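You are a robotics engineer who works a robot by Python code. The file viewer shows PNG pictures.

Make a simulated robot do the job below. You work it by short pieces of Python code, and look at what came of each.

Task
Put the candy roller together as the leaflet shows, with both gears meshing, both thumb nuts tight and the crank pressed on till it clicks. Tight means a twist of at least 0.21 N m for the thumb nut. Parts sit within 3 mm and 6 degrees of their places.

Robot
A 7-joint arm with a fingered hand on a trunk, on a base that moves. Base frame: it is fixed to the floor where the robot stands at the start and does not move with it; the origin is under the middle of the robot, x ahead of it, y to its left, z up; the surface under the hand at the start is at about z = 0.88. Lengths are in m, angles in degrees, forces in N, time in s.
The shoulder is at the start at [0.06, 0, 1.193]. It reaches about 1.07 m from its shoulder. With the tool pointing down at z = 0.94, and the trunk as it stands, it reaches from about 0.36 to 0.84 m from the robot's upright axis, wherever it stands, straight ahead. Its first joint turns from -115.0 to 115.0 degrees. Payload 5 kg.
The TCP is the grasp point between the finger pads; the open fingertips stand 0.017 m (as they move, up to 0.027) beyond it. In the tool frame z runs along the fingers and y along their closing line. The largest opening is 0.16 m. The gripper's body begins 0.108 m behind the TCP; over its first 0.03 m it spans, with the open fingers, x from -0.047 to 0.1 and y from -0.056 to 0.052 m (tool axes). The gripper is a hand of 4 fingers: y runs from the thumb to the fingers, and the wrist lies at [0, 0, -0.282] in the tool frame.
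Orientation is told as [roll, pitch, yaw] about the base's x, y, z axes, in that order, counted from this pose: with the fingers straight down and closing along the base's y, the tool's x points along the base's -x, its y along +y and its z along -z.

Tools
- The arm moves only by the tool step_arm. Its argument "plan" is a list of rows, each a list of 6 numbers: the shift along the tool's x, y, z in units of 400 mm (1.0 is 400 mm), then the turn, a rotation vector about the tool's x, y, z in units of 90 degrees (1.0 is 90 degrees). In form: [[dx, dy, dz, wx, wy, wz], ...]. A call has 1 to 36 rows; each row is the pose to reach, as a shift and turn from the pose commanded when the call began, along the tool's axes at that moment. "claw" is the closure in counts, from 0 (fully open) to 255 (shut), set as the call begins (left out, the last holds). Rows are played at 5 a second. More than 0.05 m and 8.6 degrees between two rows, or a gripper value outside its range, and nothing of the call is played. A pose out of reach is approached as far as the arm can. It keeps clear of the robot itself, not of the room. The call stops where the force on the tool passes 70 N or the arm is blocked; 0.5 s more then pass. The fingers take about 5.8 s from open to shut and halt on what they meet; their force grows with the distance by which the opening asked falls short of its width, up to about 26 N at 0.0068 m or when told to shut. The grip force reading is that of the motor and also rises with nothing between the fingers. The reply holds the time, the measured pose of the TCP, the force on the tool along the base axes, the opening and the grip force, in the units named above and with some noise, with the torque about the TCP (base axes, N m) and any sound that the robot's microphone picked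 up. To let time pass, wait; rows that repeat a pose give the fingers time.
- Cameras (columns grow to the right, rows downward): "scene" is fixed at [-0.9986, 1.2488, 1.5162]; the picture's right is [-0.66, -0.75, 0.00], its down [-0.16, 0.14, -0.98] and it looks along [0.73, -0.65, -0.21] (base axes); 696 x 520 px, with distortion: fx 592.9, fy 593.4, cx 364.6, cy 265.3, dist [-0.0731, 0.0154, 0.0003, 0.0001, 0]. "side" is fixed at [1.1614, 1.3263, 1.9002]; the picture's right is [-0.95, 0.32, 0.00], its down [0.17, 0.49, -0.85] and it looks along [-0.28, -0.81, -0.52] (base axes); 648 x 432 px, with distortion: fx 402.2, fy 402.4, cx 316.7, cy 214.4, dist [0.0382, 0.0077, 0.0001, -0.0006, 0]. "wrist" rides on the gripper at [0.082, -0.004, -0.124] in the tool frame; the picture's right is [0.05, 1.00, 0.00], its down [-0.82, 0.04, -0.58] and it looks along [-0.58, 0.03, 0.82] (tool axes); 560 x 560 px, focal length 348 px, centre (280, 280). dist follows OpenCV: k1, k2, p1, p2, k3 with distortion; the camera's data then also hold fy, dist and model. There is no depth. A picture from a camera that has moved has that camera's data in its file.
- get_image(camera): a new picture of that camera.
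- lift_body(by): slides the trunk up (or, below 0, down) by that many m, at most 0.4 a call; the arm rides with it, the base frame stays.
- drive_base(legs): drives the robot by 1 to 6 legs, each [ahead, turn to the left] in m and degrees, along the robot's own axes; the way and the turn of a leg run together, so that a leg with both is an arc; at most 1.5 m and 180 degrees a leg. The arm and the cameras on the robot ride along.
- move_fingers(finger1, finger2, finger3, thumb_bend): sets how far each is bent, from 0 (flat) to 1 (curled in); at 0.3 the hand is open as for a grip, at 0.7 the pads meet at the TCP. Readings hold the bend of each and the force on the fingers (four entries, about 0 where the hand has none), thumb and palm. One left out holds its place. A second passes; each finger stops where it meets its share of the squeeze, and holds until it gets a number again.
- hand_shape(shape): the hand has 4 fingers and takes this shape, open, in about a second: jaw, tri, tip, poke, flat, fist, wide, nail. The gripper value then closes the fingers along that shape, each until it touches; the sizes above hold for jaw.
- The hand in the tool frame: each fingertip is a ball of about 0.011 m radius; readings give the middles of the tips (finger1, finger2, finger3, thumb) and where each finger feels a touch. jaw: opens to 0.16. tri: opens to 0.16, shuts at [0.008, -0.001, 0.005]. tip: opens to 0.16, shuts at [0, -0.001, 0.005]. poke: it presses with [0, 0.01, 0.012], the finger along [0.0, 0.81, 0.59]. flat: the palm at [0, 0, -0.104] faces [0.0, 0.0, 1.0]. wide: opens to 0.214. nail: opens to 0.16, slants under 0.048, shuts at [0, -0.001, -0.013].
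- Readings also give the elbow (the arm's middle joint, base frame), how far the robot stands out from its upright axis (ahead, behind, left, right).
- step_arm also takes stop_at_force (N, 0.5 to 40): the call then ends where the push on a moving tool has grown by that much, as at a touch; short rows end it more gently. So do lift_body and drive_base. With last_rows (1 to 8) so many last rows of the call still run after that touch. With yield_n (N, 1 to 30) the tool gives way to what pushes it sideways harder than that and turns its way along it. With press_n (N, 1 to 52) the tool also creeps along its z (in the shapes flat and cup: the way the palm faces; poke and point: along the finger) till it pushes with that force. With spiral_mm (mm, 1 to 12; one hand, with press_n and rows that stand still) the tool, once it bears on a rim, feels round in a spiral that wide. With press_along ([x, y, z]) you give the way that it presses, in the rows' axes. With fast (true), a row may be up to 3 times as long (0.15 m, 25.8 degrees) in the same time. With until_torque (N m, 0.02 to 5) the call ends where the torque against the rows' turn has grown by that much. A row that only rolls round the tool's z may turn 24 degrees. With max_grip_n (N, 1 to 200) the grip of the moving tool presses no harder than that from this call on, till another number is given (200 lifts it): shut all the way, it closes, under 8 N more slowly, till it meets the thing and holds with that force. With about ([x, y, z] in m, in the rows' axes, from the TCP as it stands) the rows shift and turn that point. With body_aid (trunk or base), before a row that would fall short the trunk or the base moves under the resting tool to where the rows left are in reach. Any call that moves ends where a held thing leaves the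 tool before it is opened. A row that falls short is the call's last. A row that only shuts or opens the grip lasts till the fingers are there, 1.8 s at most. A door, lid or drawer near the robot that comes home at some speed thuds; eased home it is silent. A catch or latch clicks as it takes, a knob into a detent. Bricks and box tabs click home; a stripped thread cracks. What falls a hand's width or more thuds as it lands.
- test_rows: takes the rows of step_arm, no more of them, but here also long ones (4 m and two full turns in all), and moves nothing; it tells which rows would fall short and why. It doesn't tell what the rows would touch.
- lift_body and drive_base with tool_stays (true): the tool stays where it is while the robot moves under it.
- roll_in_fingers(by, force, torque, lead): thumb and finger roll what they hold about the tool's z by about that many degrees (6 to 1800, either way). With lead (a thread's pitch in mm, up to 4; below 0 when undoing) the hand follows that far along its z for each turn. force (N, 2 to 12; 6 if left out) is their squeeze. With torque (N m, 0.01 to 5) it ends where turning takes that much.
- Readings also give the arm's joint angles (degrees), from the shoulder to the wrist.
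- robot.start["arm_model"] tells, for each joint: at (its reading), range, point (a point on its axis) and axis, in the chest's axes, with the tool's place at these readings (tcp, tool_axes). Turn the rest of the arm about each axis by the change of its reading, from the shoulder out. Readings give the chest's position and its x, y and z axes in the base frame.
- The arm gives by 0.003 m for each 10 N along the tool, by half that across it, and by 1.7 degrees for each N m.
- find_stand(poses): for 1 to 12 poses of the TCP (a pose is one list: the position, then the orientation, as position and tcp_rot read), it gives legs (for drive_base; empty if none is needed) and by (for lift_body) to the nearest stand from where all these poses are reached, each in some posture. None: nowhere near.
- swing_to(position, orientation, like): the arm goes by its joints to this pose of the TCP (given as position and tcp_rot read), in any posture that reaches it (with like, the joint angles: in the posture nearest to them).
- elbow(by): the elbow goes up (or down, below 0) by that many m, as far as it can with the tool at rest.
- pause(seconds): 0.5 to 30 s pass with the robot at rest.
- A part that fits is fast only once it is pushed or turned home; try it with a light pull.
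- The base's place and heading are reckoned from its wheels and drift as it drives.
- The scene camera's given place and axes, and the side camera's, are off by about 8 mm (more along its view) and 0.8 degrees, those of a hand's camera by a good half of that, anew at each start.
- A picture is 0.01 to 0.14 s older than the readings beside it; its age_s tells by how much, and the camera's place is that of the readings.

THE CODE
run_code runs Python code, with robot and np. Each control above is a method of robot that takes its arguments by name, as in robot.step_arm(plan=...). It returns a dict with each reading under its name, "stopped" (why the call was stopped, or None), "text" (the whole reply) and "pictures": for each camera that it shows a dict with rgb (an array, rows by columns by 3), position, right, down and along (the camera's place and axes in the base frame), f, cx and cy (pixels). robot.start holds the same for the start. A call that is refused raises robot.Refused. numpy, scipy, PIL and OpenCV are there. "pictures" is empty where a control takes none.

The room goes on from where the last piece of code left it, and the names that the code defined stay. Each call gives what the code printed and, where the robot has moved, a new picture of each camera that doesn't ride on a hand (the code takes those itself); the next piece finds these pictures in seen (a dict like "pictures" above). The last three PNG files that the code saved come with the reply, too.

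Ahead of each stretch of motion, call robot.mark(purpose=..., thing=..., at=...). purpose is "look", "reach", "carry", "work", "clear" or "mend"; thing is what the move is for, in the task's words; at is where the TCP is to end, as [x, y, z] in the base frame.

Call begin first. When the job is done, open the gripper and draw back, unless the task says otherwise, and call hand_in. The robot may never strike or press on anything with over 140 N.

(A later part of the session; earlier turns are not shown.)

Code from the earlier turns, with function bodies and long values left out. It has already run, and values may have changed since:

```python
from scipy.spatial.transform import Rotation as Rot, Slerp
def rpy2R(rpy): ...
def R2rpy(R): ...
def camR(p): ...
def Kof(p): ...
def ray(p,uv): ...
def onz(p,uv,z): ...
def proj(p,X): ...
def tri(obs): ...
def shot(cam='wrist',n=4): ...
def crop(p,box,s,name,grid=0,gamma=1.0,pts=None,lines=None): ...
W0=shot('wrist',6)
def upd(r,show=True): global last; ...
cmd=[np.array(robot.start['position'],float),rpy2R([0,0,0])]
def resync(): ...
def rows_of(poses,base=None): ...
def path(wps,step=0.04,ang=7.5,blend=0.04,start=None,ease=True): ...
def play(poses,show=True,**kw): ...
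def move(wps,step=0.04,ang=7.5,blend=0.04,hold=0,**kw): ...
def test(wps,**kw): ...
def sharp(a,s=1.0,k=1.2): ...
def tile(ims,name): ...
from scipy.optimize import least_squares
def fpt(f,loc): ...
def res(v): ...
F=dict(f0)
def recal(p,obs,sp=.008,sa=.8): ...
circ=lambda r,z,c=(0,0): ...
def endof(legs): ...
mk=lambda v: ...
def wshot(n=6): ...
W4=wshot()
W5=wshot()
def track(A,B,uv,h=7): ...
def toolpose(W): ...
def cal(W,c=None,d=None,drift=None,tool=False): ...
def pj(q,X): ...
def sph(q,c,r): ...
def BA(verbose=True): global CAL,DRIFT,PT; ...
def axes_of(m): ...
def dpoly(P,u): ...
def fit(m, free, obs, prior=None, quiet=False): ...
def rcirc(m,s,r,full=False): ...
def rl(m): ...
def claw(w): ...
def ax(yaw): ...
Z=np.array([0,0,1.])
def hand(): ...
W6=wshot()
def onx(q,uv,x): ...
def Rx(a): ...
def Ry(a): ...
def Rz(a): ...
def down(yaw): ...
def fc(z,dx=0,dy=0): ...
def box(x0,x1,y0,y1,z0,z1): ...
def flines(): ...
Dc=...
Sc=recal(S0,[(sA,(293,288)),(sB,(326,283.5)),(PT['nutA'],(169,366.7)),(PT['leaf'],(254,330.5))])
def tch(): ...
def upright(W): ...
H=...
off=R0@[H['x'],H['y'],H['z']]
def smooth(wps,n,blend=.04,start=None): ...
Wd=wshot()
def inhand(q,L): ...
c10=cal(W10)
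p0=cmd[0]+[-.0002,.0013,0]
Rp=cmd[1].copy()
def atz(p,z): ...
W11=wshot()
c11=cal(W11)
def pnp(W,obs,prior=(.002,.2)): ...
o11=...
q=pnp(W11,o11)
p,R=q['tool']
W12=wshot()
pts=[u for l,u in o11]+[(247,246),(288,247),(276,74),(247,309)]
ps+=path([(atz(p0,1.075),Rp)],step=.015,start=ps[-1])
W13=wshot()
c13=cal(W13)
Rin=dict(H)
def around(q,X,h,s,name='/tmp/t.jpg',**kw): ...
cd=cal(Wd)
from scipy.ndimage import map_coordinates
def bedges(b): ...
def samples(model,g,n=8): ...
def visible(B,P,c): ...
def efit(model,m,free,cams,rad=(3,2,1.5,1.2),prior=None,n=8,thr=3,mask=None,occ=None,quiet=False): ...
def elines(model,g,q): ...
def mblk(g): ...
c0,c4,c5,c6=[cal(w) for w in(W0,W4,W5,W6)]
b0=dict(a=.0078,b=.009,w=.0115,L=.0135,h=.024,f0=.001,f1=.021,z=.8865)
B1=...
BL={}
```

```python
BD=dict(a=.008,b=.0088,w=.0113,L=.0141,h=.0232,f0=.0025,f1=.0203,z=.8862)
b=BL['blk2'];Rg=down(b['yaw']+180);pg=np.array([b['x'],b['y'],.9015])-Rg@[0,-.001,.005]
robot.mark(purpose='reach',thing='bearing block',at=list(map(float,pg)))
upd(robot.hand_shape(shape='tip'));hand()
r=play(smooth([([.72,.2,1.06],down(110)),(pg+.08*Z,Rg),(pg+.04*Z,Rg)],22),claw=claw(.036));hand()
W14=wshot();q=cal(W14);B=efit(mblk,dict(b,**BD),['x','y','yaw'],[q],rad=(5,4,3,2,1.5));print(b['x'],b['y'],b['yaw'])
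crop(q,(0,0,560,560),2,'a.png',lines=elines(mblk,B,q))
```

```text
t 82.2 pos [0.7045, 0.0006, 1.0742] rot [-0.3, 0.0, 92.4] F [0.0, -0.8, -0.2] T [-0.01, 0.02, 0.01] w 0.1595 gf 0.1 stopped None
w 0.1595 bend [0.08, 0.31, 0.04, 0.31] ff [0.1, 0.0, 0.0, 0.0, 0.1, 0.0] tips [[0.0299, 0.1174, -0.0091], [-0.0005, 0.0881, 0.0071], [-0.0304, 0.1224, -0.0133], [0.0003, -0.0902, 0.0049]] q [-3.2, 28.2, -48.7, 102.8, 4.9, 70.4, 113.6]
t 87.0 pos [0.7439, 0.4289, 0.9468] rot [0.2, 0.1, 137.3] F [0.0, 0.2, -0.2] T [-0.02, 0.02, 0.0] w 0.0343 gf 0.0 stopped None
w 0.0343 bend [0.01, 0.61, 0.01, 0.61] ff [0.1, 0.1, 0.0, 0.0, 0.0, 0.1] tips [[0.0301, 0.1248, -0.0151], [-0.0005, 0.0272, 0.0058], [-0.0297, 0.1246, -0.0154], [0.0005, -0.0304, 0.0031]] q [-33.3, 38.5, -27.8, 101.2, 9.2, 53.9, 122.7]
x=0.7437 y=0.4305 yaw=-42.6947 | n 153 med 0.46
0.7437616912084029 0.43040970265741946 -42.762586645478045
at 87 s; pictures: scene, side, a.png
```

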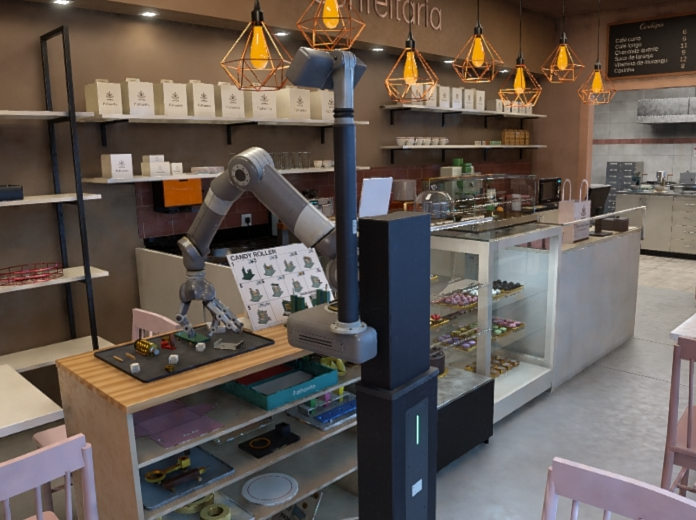

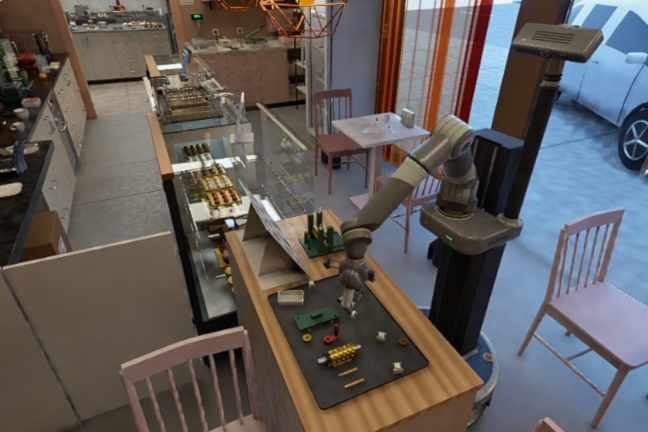

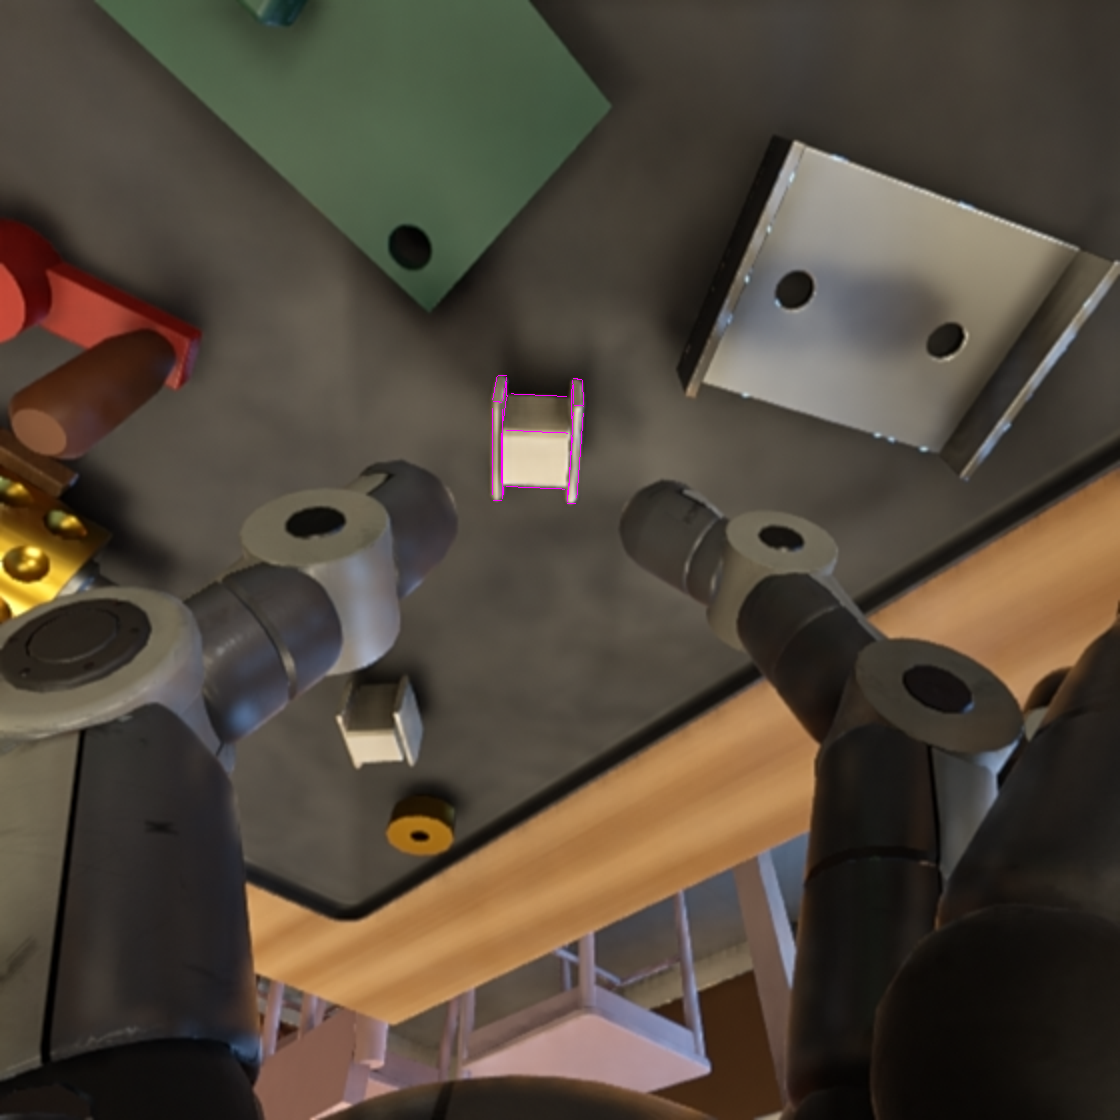

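```python
def pose_of(g): 
    R,o=axes_of(g);return o,R
def setpose(g,o,R):
    e=Rot.from_matrix(R).as_euler('xyz',degrees=True);return dict(g,x=o[0],y=o[1],z=o[2],roll=e[0],pitch=e[1],yaw=e[2])
def rel(tool,g):
    o,R=pose_of(g);return tool[1].T@(o-tool[0]),tool[1].T@R
def held(tool,h,g): return setpose(g,tool[0]+tool[1]@h[0],tool[1]@h[1])
def tool_for(h,o,R):
    Rt=R@h[1].T;return o-Rt@h[0],Rt
Rg=down(B['yaw']+180)@Rx(-3);pg=np.array([B['x'],B['y'],.9015])-Rg@[0,-.0013,.0048]
r=move([(pg+.02*Z,Rg),(pg,Rg)],step=.008,ang=3,blend=.01,stop_at_force=4)
if not r['stopped']:
    Wa=wshot()
    r=play([(pg,Rg)]*3,claw=255,max_grip_n=14);hand();tch()
    robot.mark(purpose='carry',thing='bearing block',at=list(map(float,fc(.972,0,-.06))))
    r=move([(pg+.03*Z,Rg)],step=.012);hand();tch();Wb=wshot()
    hB=rel(cal(Wa)['tool'],B);q=cal(Wb);G=held(q['tool'],hB,B)
    tile([around(cal(Wa),pose_of(B)[0]+.012*Z,60,6,lines=elines(mblk,B,cal(Wa))),around(q,pose_of(G)[0]+.012*Z,60,6,lines=elines(mblk,G,q))],'a.png')
```

```text
t 89.3 pos [0.7439, 0.4285, 0.9059] rot [3.0, 0.1, 137.4] F [0.3, -0.4, -0.5] T [0.01, 0.0, -0.03] w 0.0343 gf 0.0 stopped None
t 91.2 pos [0.7437, 0.4284, 0.9059] rot [3.0, 0.1, 137.4] F [-0.7, 0.5, -0.2] T [-0.02, 0.02, 0.04] w 0.0192 gf 13.8 stopped None
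w 0.0192 bend [0.21, 0.66, 0.21, 0.65] ff [0.1, 12.3, 0.1, 0.1, 12.3, 0.0] tips [[0.03, 0.1016, 0.0018], [-0.0006, 0.0185, 0.0067], [-0.0299, 0.1015, 0.0015], [-0.0002, -0.0221, 0.0047]] q [-32.8, 44.0, -27.0, 98.8, 10.0, 53.6, 123.2]
touch [None, [0.0002, 0.0113, 0.0047], None, [0.0001, -0.013, 0.0034]] meanF [0.01, -0.06, 0.05] heard None
t 92.4 pos [0.7417, 0.4287, 0.9351] rot [3.0, 0.1, 137.4] F [-0.1, -0.1, -0.2] T [0.01, -0.02, -0.04] w 0.0193 gf 14.2 stopped None
w 0.0193 bend [0.23, 0.66, 0.27, 0.65] ff [0.0, 12.3, 0.1, 0.0, 12.3, 0.1] tips [[0.0293, 0.0991, 0.003], [-0.0006, 0.0185, 0.0067], [-0.0299, 0.0945, 0.0036], [-0.0002, -0.0221, 0.0047]] q [-33.8, 41.2, -28.4, 98.7, 7.6, 56.9, 123.1]
touch [None, [0.0003, 0.0122, 0.0053], None, [-0.0001, -0.0121, 0.0044]] meanF None heard None
at 92 s; pictures: scene, side, a.png
```

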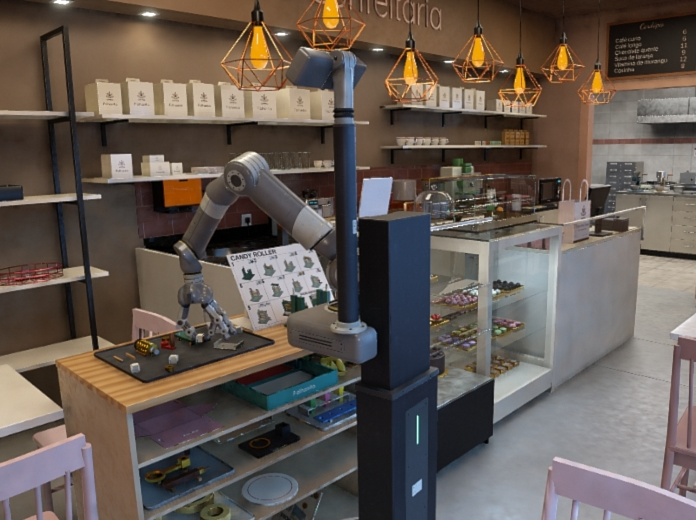

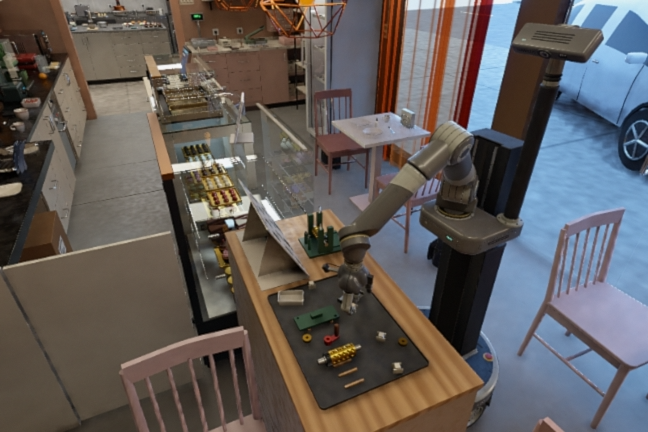

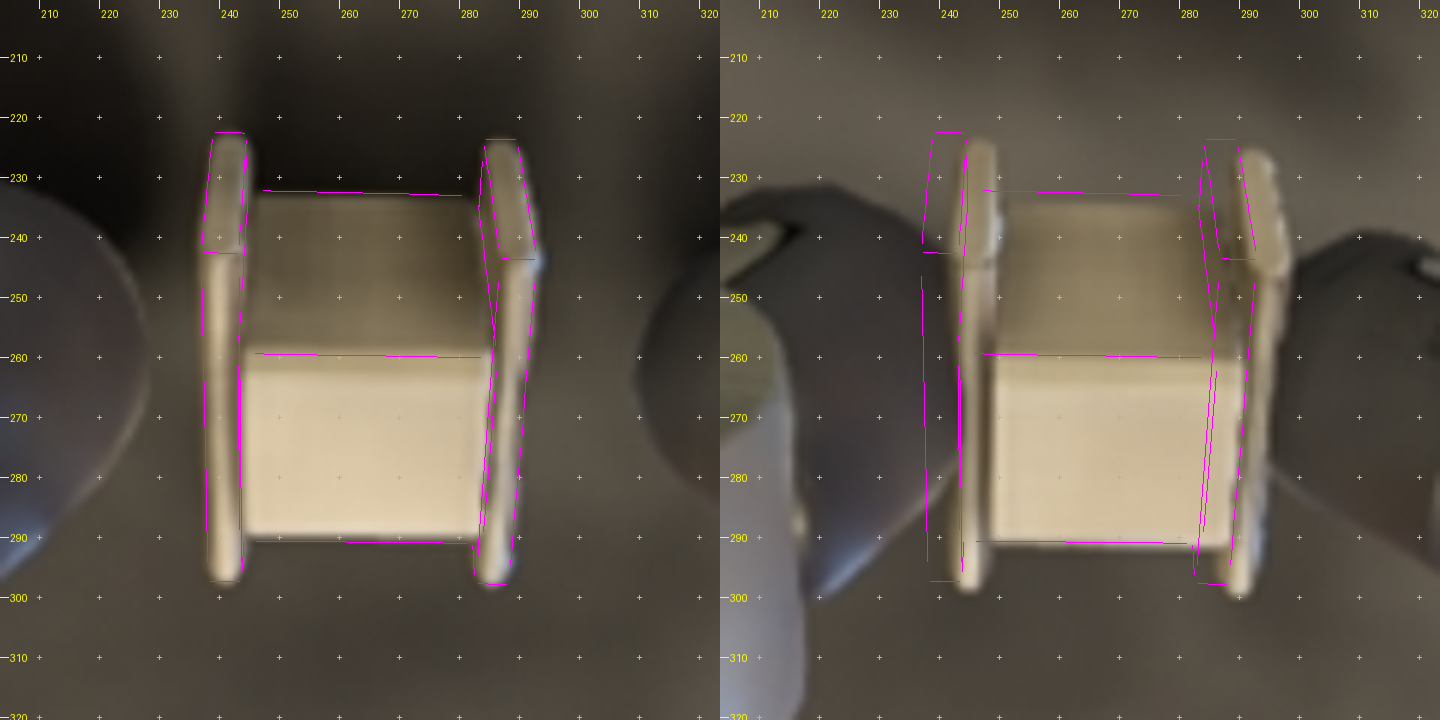

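```python
G=held(q['tool'],(hB[0]+[-.0005,.0022,0],hB[1]),B)
G=efit(mblk,G,['x','y','z','yaw','roll','pitch'],[q],rad=(2,1.5,1.5),prior=dict(z=(G['z'],.0001),roll=(0,.3),pitch=(0,.3)));hB=rel(q['tool'],G);print(hB[0])
YC=(F['yi']+F['yo'])/2
def blkpose(sy,z,h): return tool_for(h,fc(z,0,sy*YC),Rz(F['yaw']))
p1,Rp=blkpose(-1,1.016,hB);print(p1,R2rpy(Rp))
r=play(smooth([([.735,.36,1.02],down(145)),([.71,.14,1.085],Rp),(atz(p1,1.085),Rp),(p1,Rp)],26,blend=.03));hand()
def look_blk(h,sy):
    W=wshot();q=cal(W);G=held(q['tool'],h,B)
    crop(q,(170,150,370,400),5,'a.png',lines=elines(mblk,G,q)+flines(),gamma=.7,grid=10)
    o,R=pose_of(G);print('block in frame',Rz(-F['yaw'])@(o-fc(0,0,sy*YC)),Rot.from_matrix(Rz(-F['yaw'])@R).as_euler('xyz',degrees=True),'tool-cmd',q['tool'][0]-cmd[0]);return W
W15=look_blk(hB,-1)
```

```text
x=0.7399 y=0.4298 z=0.9153 yaw=-43.2993 roll=-0.0152 pitch=1.3065 | n 150 med 0.30
[-0.0021 -0.0005  0.0198]
[ 0.7098 -0.0573  1.0358] [   2.9287    1.4675 -177.6123]
t 98.1 pos [0.7099, -0.0588, 1.0347] rot [3.1, 1.3, -177.9] F [-0.4, -0.9, 0.1] T [0.03, -0.01, 0.03] w 0.0193 gf 13.5 stopped None
w 0.0193 bend [0.23, 0.66, 0.27, 0.65] ff [0.1, 12.3, 0.0, 0.0, 12.3, 0.0] tips [[0.0293, 0.0991, 0.003], [-0.0006, 0.0185, 0.0067], [-0.0299, 0.0945, 0.0036], [-0.0002, -0.0221, 0.0047]] q [14.8, 29.5, -31.4, 101.1, 0.5, 60.2, 29.2]
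block in frame [-0.0003 -0.0018  1.0153] [-0.2316  0.1245 -0.2333] tool-cmd [-0.0002 -0.0017 -0.0007]
at 98 s; pictures: scene, side, a.png
```

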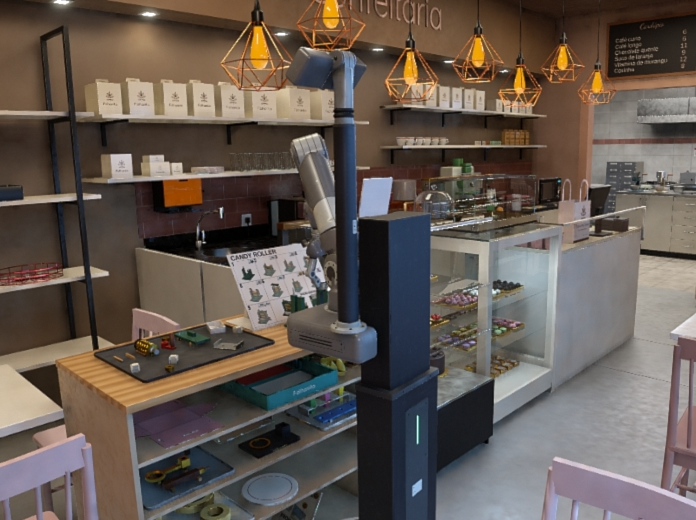

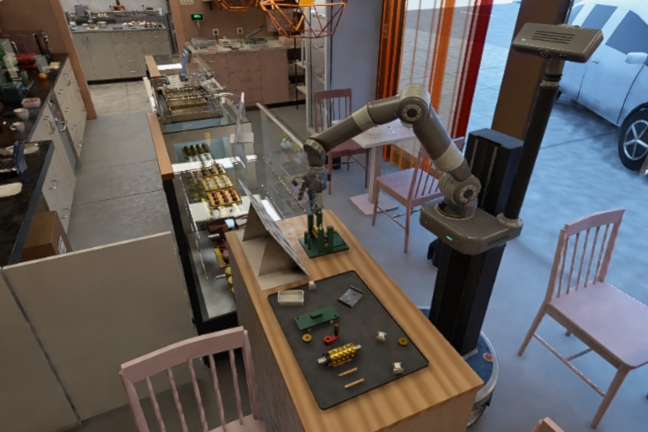

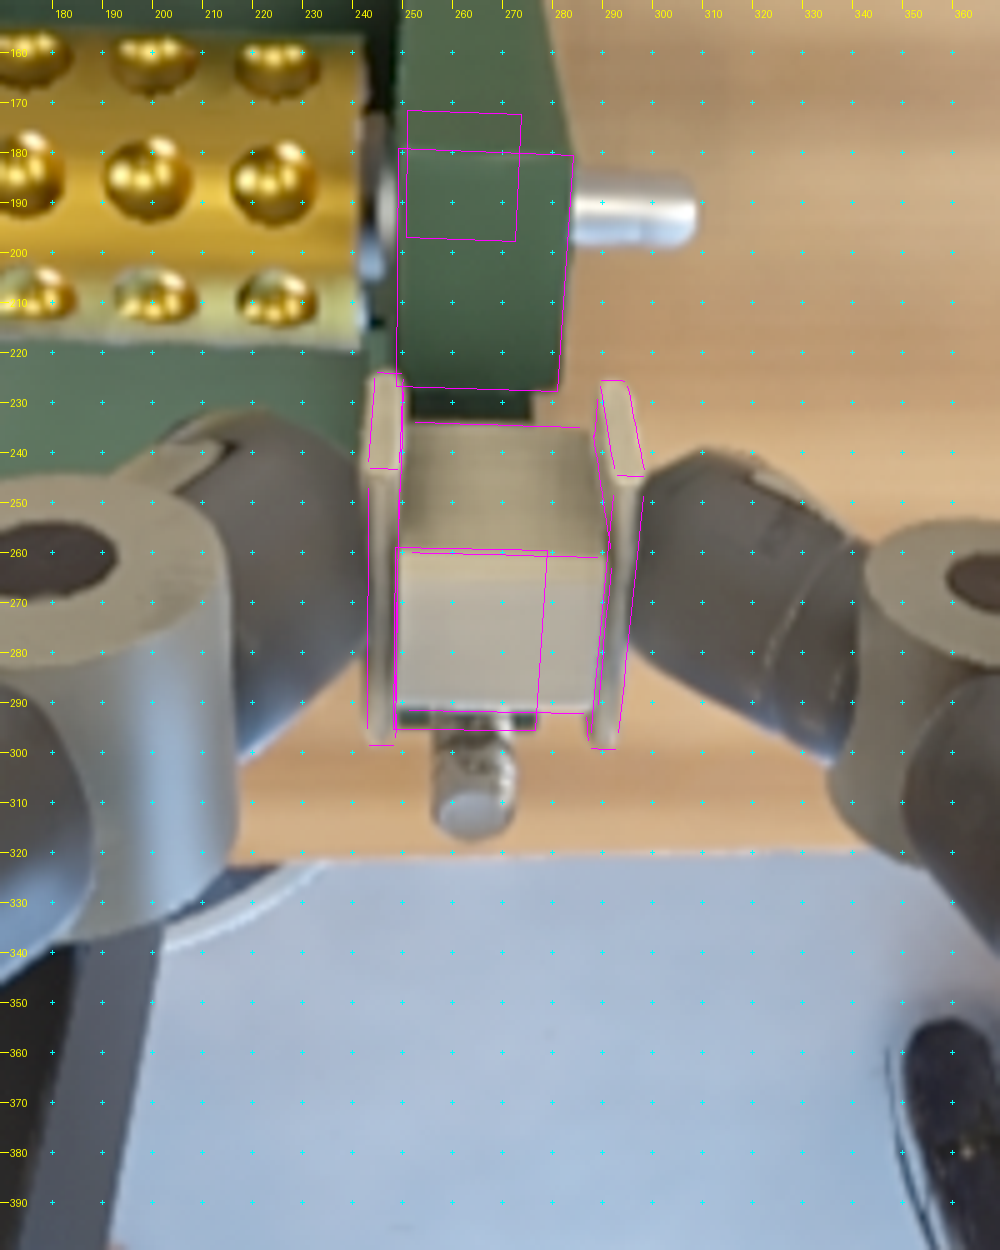

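```python
def now():
    return cal(wshot(1))['tool']
def err_to(p):
    e=p-now()[0];return e
e=err_to(p1);print(e)
r=move([(cmd[0]+[e[0],e[1],-.003],Rp)],step=.002)
e=err_to(p1);print(e);zoff=cmd[0][2]-now()[0][2];dz=p1[2]-1.016
if np.hypot(*e[:2])<.0012:
    pc=cmd[0]+[e[0]*.7,e[1]*.7,0]
    r=move([(pc-.001*Z,Rp),(atz(pc,.9535+dz+zoff),Rp)],step=.004,blend=.001,stop_at_force=3);hand();tch()
W16=look_blk(hB,-1)
```

```text
[0.0002 0.0017 0.0007]
t 98.8 pos [0.7103, -0.0563, 1.0323] rot [3.1, 1.3, -177.9] F [0.3, 0.2, 0.9] T [0.0, -0.01, -0.01] w 0.0193 gf 14.3 stopped None
[0.0002 0.     0.0038]
t 103.0 pos [0.7112, -0.0574, 0.9755] rot [2.7, 1.6, -177.7] F [-0.7, 0.4, 1.3] T [0.0, 0.03, -0.06] w 0.0193 gf 13.9 stopped stopped in row 17: the force on the tool changed by as much as was asked; the commanded pose now lies on the row's line, as far along as the tool got

w 0.0193 bend [0.23, 0.66, 0.27, 0.65] ff [0.0, 12.8, 0.0, 0.0, 13.7, 0.1] tips [[0.0293, 0.0991, 0.003], [-0.0006, 0.0185, 0.0067], [-0.0299, 0.0945, 0.0036], [-0.0002, -0.0203, 0.0042]] q [16.9, 34.3, -28.7, 103.3, 6.8, 52.1, 28.8]
touch [None, [-0.0002, 0.0117, 0.0043], None, [-0.0006, -0.0118, 0.0044]] meanF None heard None
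block in frame [ 0.0003 -0.0003  0.9554] [ 0.203  -0.1381 -0.1303] tool-cmd [-0.0012 -0.0002 -0.0002]
at 103 s; pictures: scene, side, a.png
```

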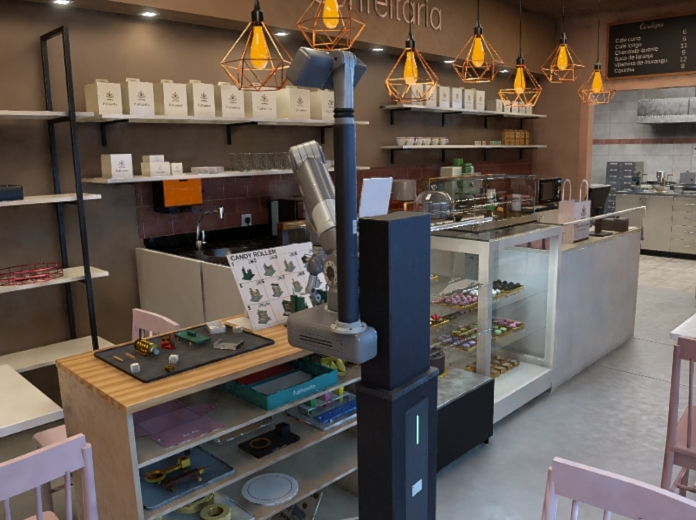

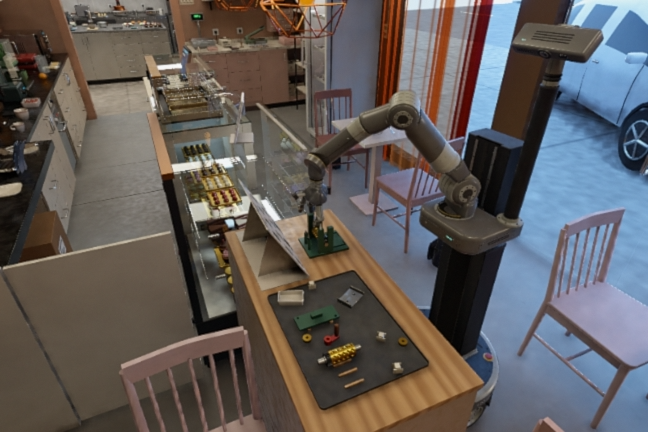

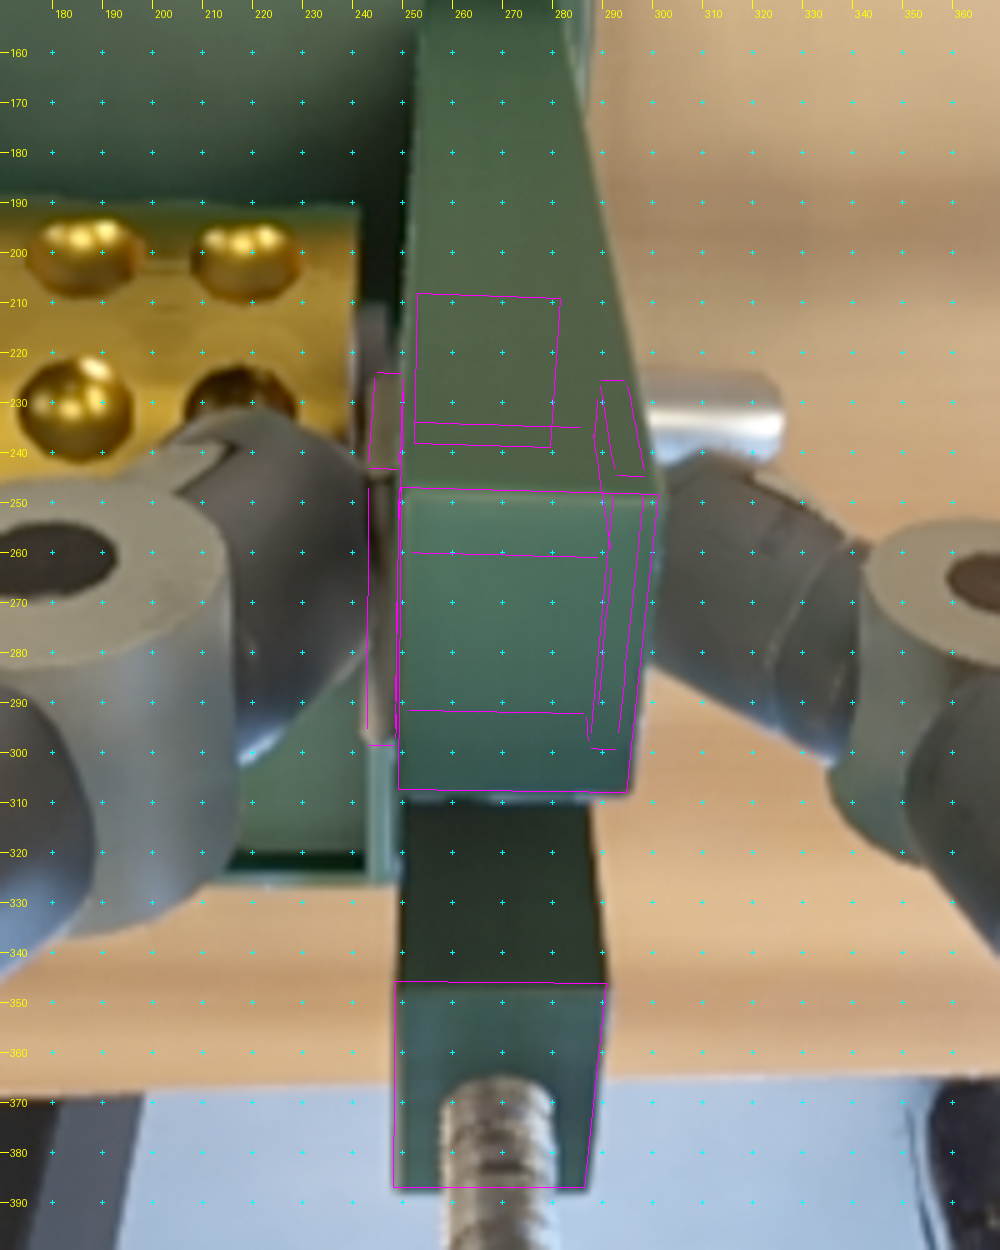

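```python
pn=now()[0];cmd[1]=Rp
robot.mark(purpose='clear',thing='bearing block',at=list(map(float,atz(pn,1.07))))
ps=[(cmd[0]+[-.0005,0,.0007],Rp)]*3
ps+=path([(atz(pn,1.07),Rp)],step=.02,start=ps[-1])
r=play(ps,claw=claw(.034));hand();tch()
W17=wshot();q=cal(W17)
G=setpose(dict(B),fc(.943,0,-YC),Rz(F['yaw']))
crop(q,(60,80,360,300),5,'a.png',lines=elines(mblk,G,q),gamma=.7)
print(tri([(Sc,(226.5,255)),(Dc,(266.5,229))]))
```

```text
t 106.2 pos [0.7086, -0.0563, 1.0683] rot [2.8, 1.7, -177.7] F [-0.3, 0.3, -0.7] T [0.02, 0.0, -0.01] w 0.0337 gf 0.0 stopped None
w 0.0337 bend [0.01, 0.61, 0.01, 0.61] ff [0.1, 0.0, 0.1, 0.1, 0.0, 0.0] tips [[0.0299, 0.1246, -0.0149], [0.0001, 0.0281, 0.0073], [-0.0299, 0.1251, -0.0149], [0.0003, -0.0303, 0.0036]] q [14.0, 26.5, -32.4, 99.8, -2.3, 64.7, 28.7]
touch None meanF None heard None
(array([0.9634, 0.1938, 1.1456]), [0.0012, 0.0012])
at 106 s; pictures: scene, side, a.png
```

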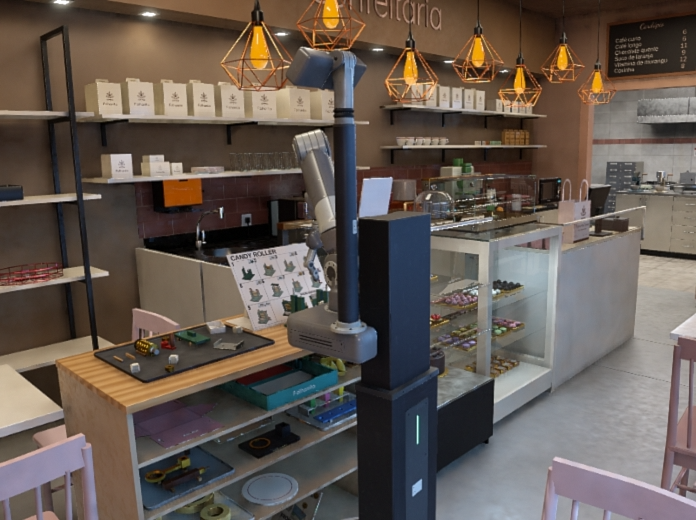

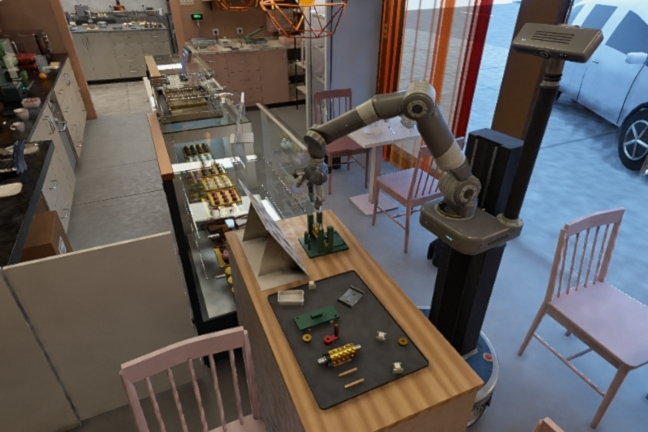

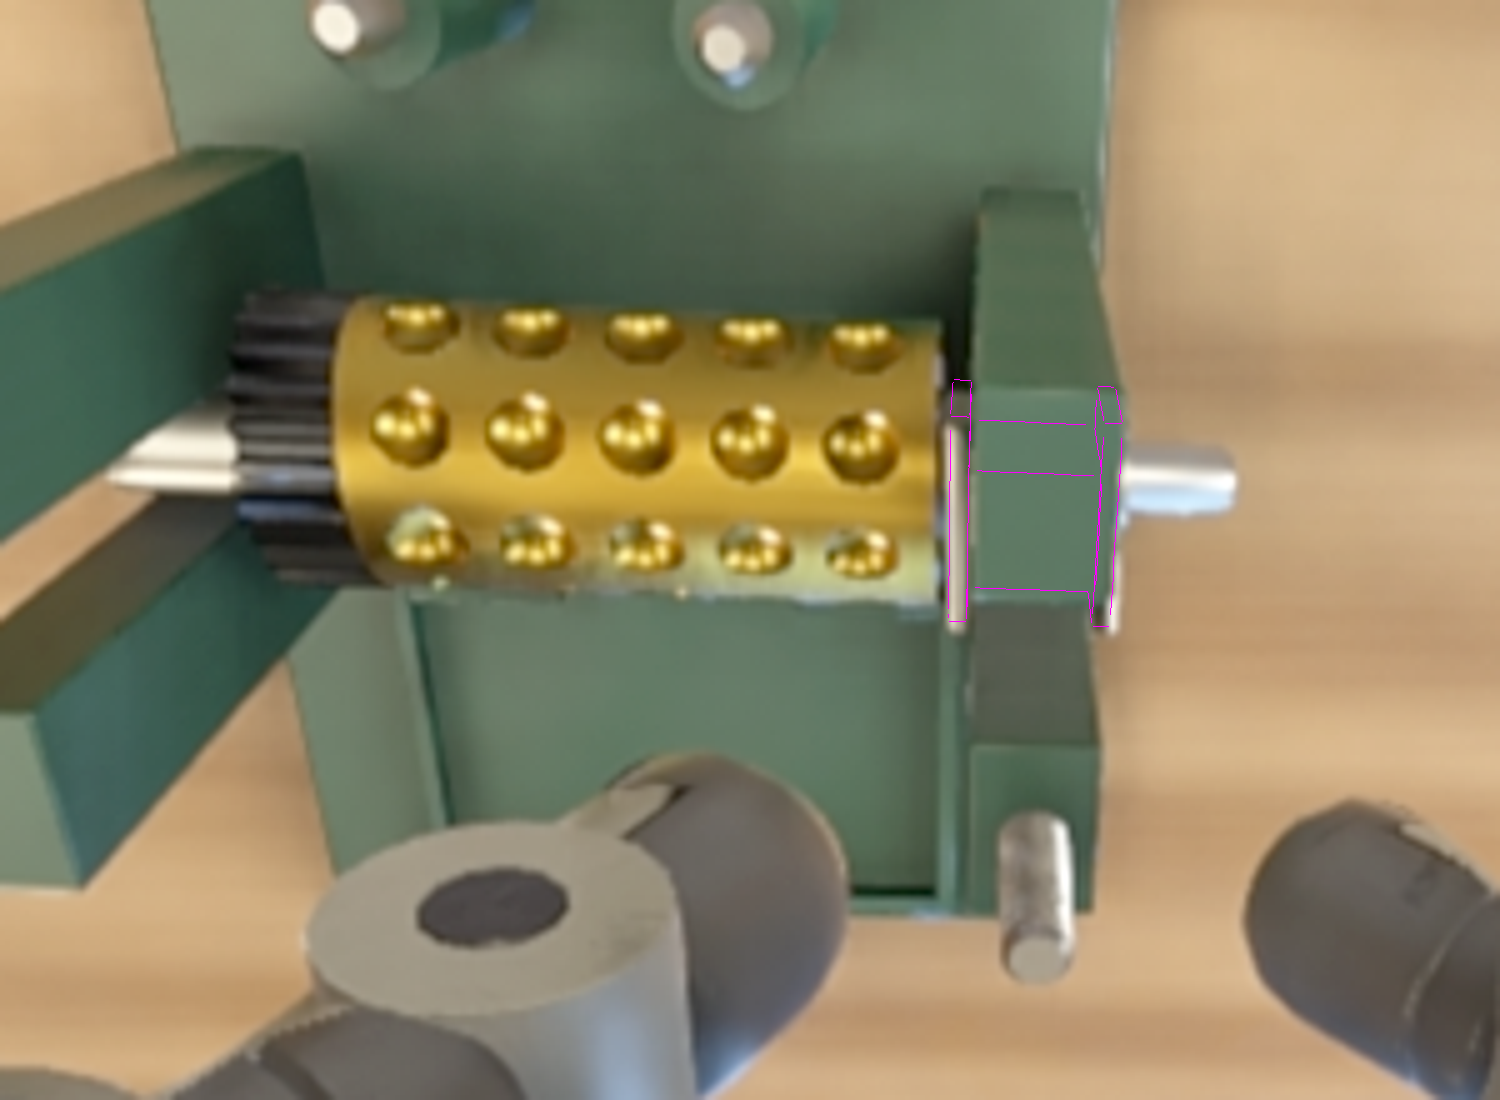

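```python
b=dict(B1,**BD);Rg=rpy2R([0,-14,b['yaw']])@Rx(-3);pg=np.array([b['x'],b['y'],.9015])-Rg@[0,-.0008,.0048]
robot.mark(purpose='reach',thing='bearing block',at=list(map(float,pg)))
r=play(smooth([([.705,.1,1.085],down(-95)),([.765,.24,1.01],rpy2R([0,-12,-12])),(pg+[-.012,0,.04],Rg)],32,blend=.05));hand()
W18=wshot();q=cal(W18);B=efit(mblk,b,['x','y','yaw'],[q],rad=(4,3,2,1.5));print(b['x'],b['y'],b['yaw'],q['tool'][0]-cmd[0])
crop(q,(0,100,460,460),3,'a.png',lines=elines(mblk,B,q))
```

```text
t 113.0 pos [0.8116, 0.2439, 0.9445] rot [3.1, -13.8, -2.5] F [0.6, 0.3, 0.5] T [-0.01, 0.02, -0.02] w 0.0337 gf 0.0 stopped None
w 0.0337 bend [0.01, 0.61, 0.01, 0.61] ff [0.1, 0.0, 0.0, 0.0, 0.0, 0.1] tips [[0.0299, 0.1246, -0.0149], [0.0001, 0.0281, 0.0073], [-0.0299, 0.1251, -0.0149], [0.0003, -0.0303, 0.0036]] q [17.3, 32.3, 10.2, 109.4, -14.8, 28.9, -88.0]
x=0.8249 y=0.2441 yaw=-2.7497 | n 183 med 0.53
0.8254391141212245 0.24268022606485318 -2.557584050265421 [-0.0007  0.0003 -0.0015]
at 113 s; pictures: scene, side, a.png
```

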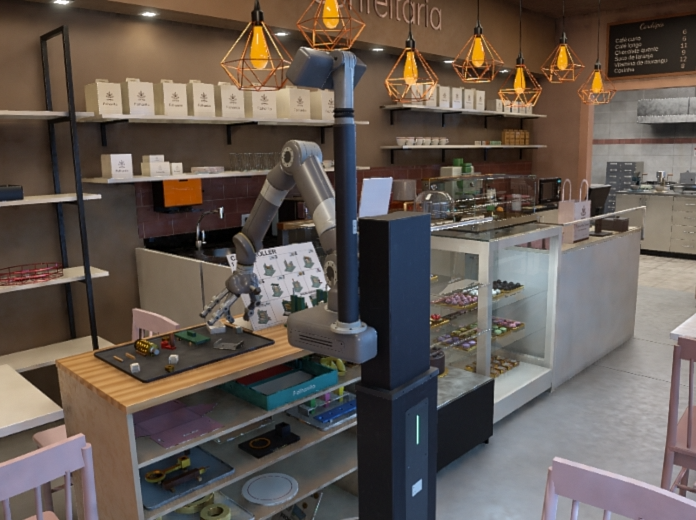

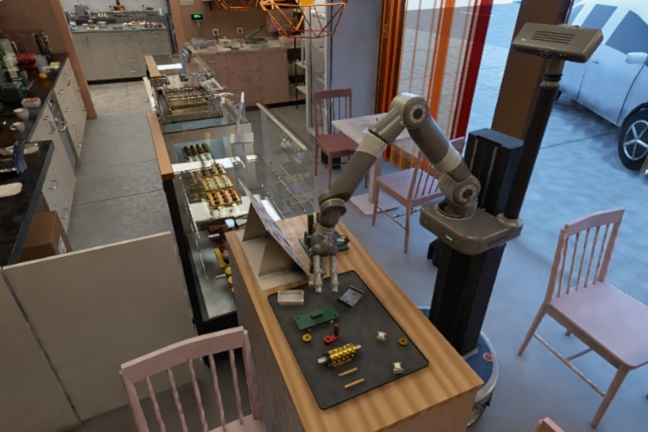

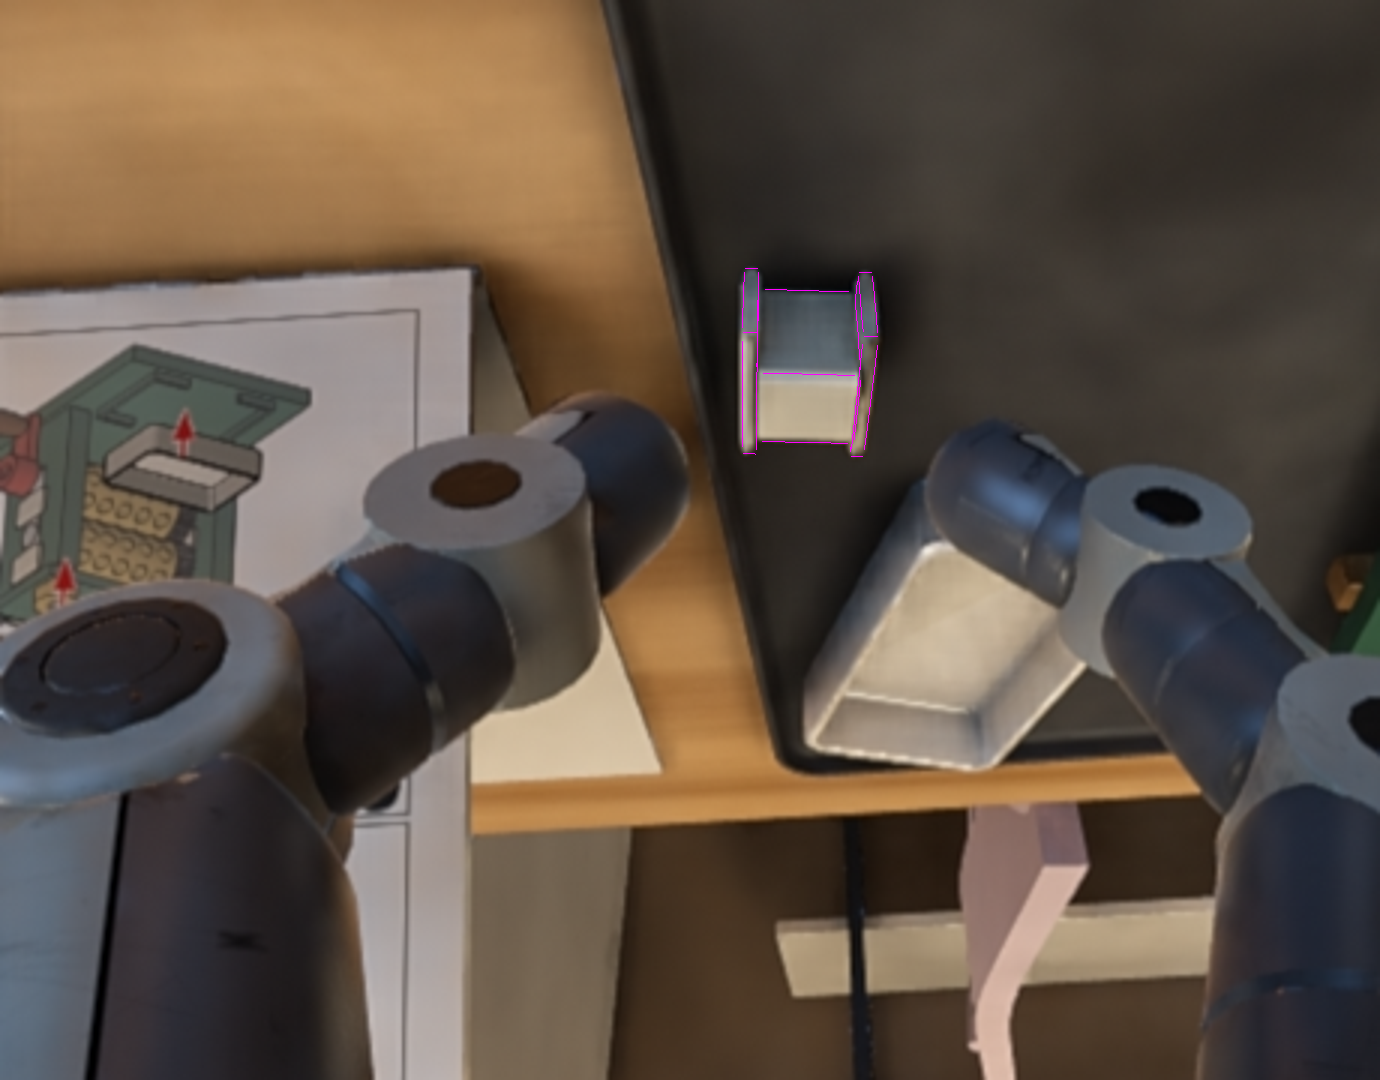

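```python
def grab_blk(B,Rg,lift,to):
    global hB,Wa,Wb
    pg=np.array([B['x'],B['y'],.9018])-Rg@[0,-.0006,.0048];e=now()[0]-cmd[0];pc=pg-e*.8
    r=move([(pc-.018*Rg[:,2],Rg),(pc,Rg)],step=.008,ang=3,blend=.01,stop_at_force=4)
    if r['stopped']: return False
    Wa=wshot();qa=cal(Wa);Ba=efit(mblk,B,['x','y','yaw'],[qa],rad=(3,2,1.5));hB=rel(qa['tool'],Ba);print('before',hB[0],qa['tool'][0]-pg)
    r=play([(pc,Rg)]*2,claw=255,max_grip_n=14);hand()
    robot.mark(purpose='carry',thing='bearing block',at=list(map(float,to)))
    r=move([(pc+lift,Rg)],step=.012);hand();tch();Wb=wshot();q=cal(Wb)
    G=held(q['tool'],(np.array([hB[0][0]-.0004,-.0005,hB[0][2]]),hB[1]),B)
    G=efit(mblk,G,['x','y'],[q],rad=(3,2.5,2))
    G=efit(mblk,G,['x','y','z','yaw','roll','pitch'],[q],rad=(2,1.5,1.5),prior=dict(z=(G['z'],.0001),roll=(0,.3),pitch=(0,.15)));hB=rel(q['tool'],G);print(hB[0])
    tile([around(qa,pose_of(B)[0]+.012*Z,55,4,lines=elines(mblk,Ba,qa),grid=0),around(q,pose_of(G)[0]+.012*Z,55,4,lines=elines(mblk,G,q),grid=0)],'b.png');return True
ok=grab_blk(B,rpy2R([0,-14,B['yaw']])@Rx(-3),np.array([-.008,0,.03]),fc(.976,0,YC))
if ok:
    p1,Rp=blkpose(1,1.016,hB);print(p1,R2rpy(Rp))
    r=play(smooth([([.77,.23,1.0],cmd[1]),([.712,.13,1.075],Rp),(atz(p1,1.075),Rp),(p1,Rp)],18,blend=.03));hand()
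    W19=look_blk(hB,1)
```

```text
t 115.1 pos [0.823, 0.2446, 0.9075] rot [3.0, -13.7, -2.5] F [0.0, -0.9, 1.7] T [0.0, 0.03, -0.01] w 0.0337 gf 0.2 stopped None
x=0.8248 y=0.2433 yaw=-3.6062 | n 135 med 0.53
before [ 0.0037 -0.0022  0.0209] [-0.0003 -0.0001  0.0009]
t 116.8 pos [0.8226, 0.2462, 0.9089] rot [2.9, -14.0, -2.4] F [0.8, -0.5, 3.5] T [-0.11, 0.0, 0.0] w 0.0178 gf 14.4 stopped None
w 0.0178 bend [0.17, 0.67, 0.17, 0.64] ff [0.0, 13.5, 0.1, 0.0, 17.1, 0.0] tips [[0.0306, 0.1073, -0.0014], [0.0001, 0.0178, 0.0063], [-0.0299, 0.1072, -0.0019], [0.0001, -0.0235, 0.0041]] q [15.9, 37.4, 8.9, 107.2, -15.2, 25.4, -85.9]
t 118.2 pos [0.8145, 0.2452, 0.9372] rot [3.1, -13.7, -2.5] F [0.3, 0.4, -0.3] T [0.03, -0.01, 0.03] w 0.0184 gf 6.6 stopped None
w 0.0184 bend [0.25, 0.67, 0.27, 0.64] ff [0.0, 7.0, 0.0, 0.0, 7.0, 0.0] tips [[0.0307, 0.0967, 0.0043], [0.0001, 0.0178, 0.0063], [-0.0305, 0.0939, 0.0057], [0.0001, -0.0235, 0.0041]] q [17.1, 33.6, 10.1, 108.7, -15.2, 28.2, -87.2]
touch [None, [-0.0003, 0.0093, 0.0055], None, [-0.0001, -0.0139, 0.0052]] meanF None heard None
x=0.8151 y=0.2458 | n 124 med 0.46
x=0.8169 y=0.2458 z=0.9141 yaw=-2.8980 roll=0.0830 pitch=-0.9820 | n 101 med 0.32
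[ 0.0032 -0.0005  0.0222]
[0.7027 0.0613 1.0383] [  3.0485 -12.724    2.2377]
t 122.1 pos [0.7024, 0.0621, 1.0371] rot [2.8, -12.6, 2.0] F [0.0, -0.8, -1.2] T [0.01, 0.02, -0.01] w 0.0183 gf 5.8 stopped None
w 0.0183 bend [0.27, 0.67, 0.27, 0.65] ff [0.0, 6.6, 0.0, 0.0, 6.6, 0.0] tips [[0.0301, 0.0934, 0.0038], [-0.0001, 0.019, 0.0063], [-0.0305, 0.0939, 0.0057], [0.0001, -0.0235, 0.0041]] q [45.7, 15.3, 14.0, 119.1, -3.8, 41.8, -130.9]
block in frame [-0.     -0.0005  1.0154] [-0.3033  0.1418 -0.2441] tool-cmd [ 0.     -0.0003 -0.0006]
at 122 s; pictures: scene, side, b.png, a.png
```

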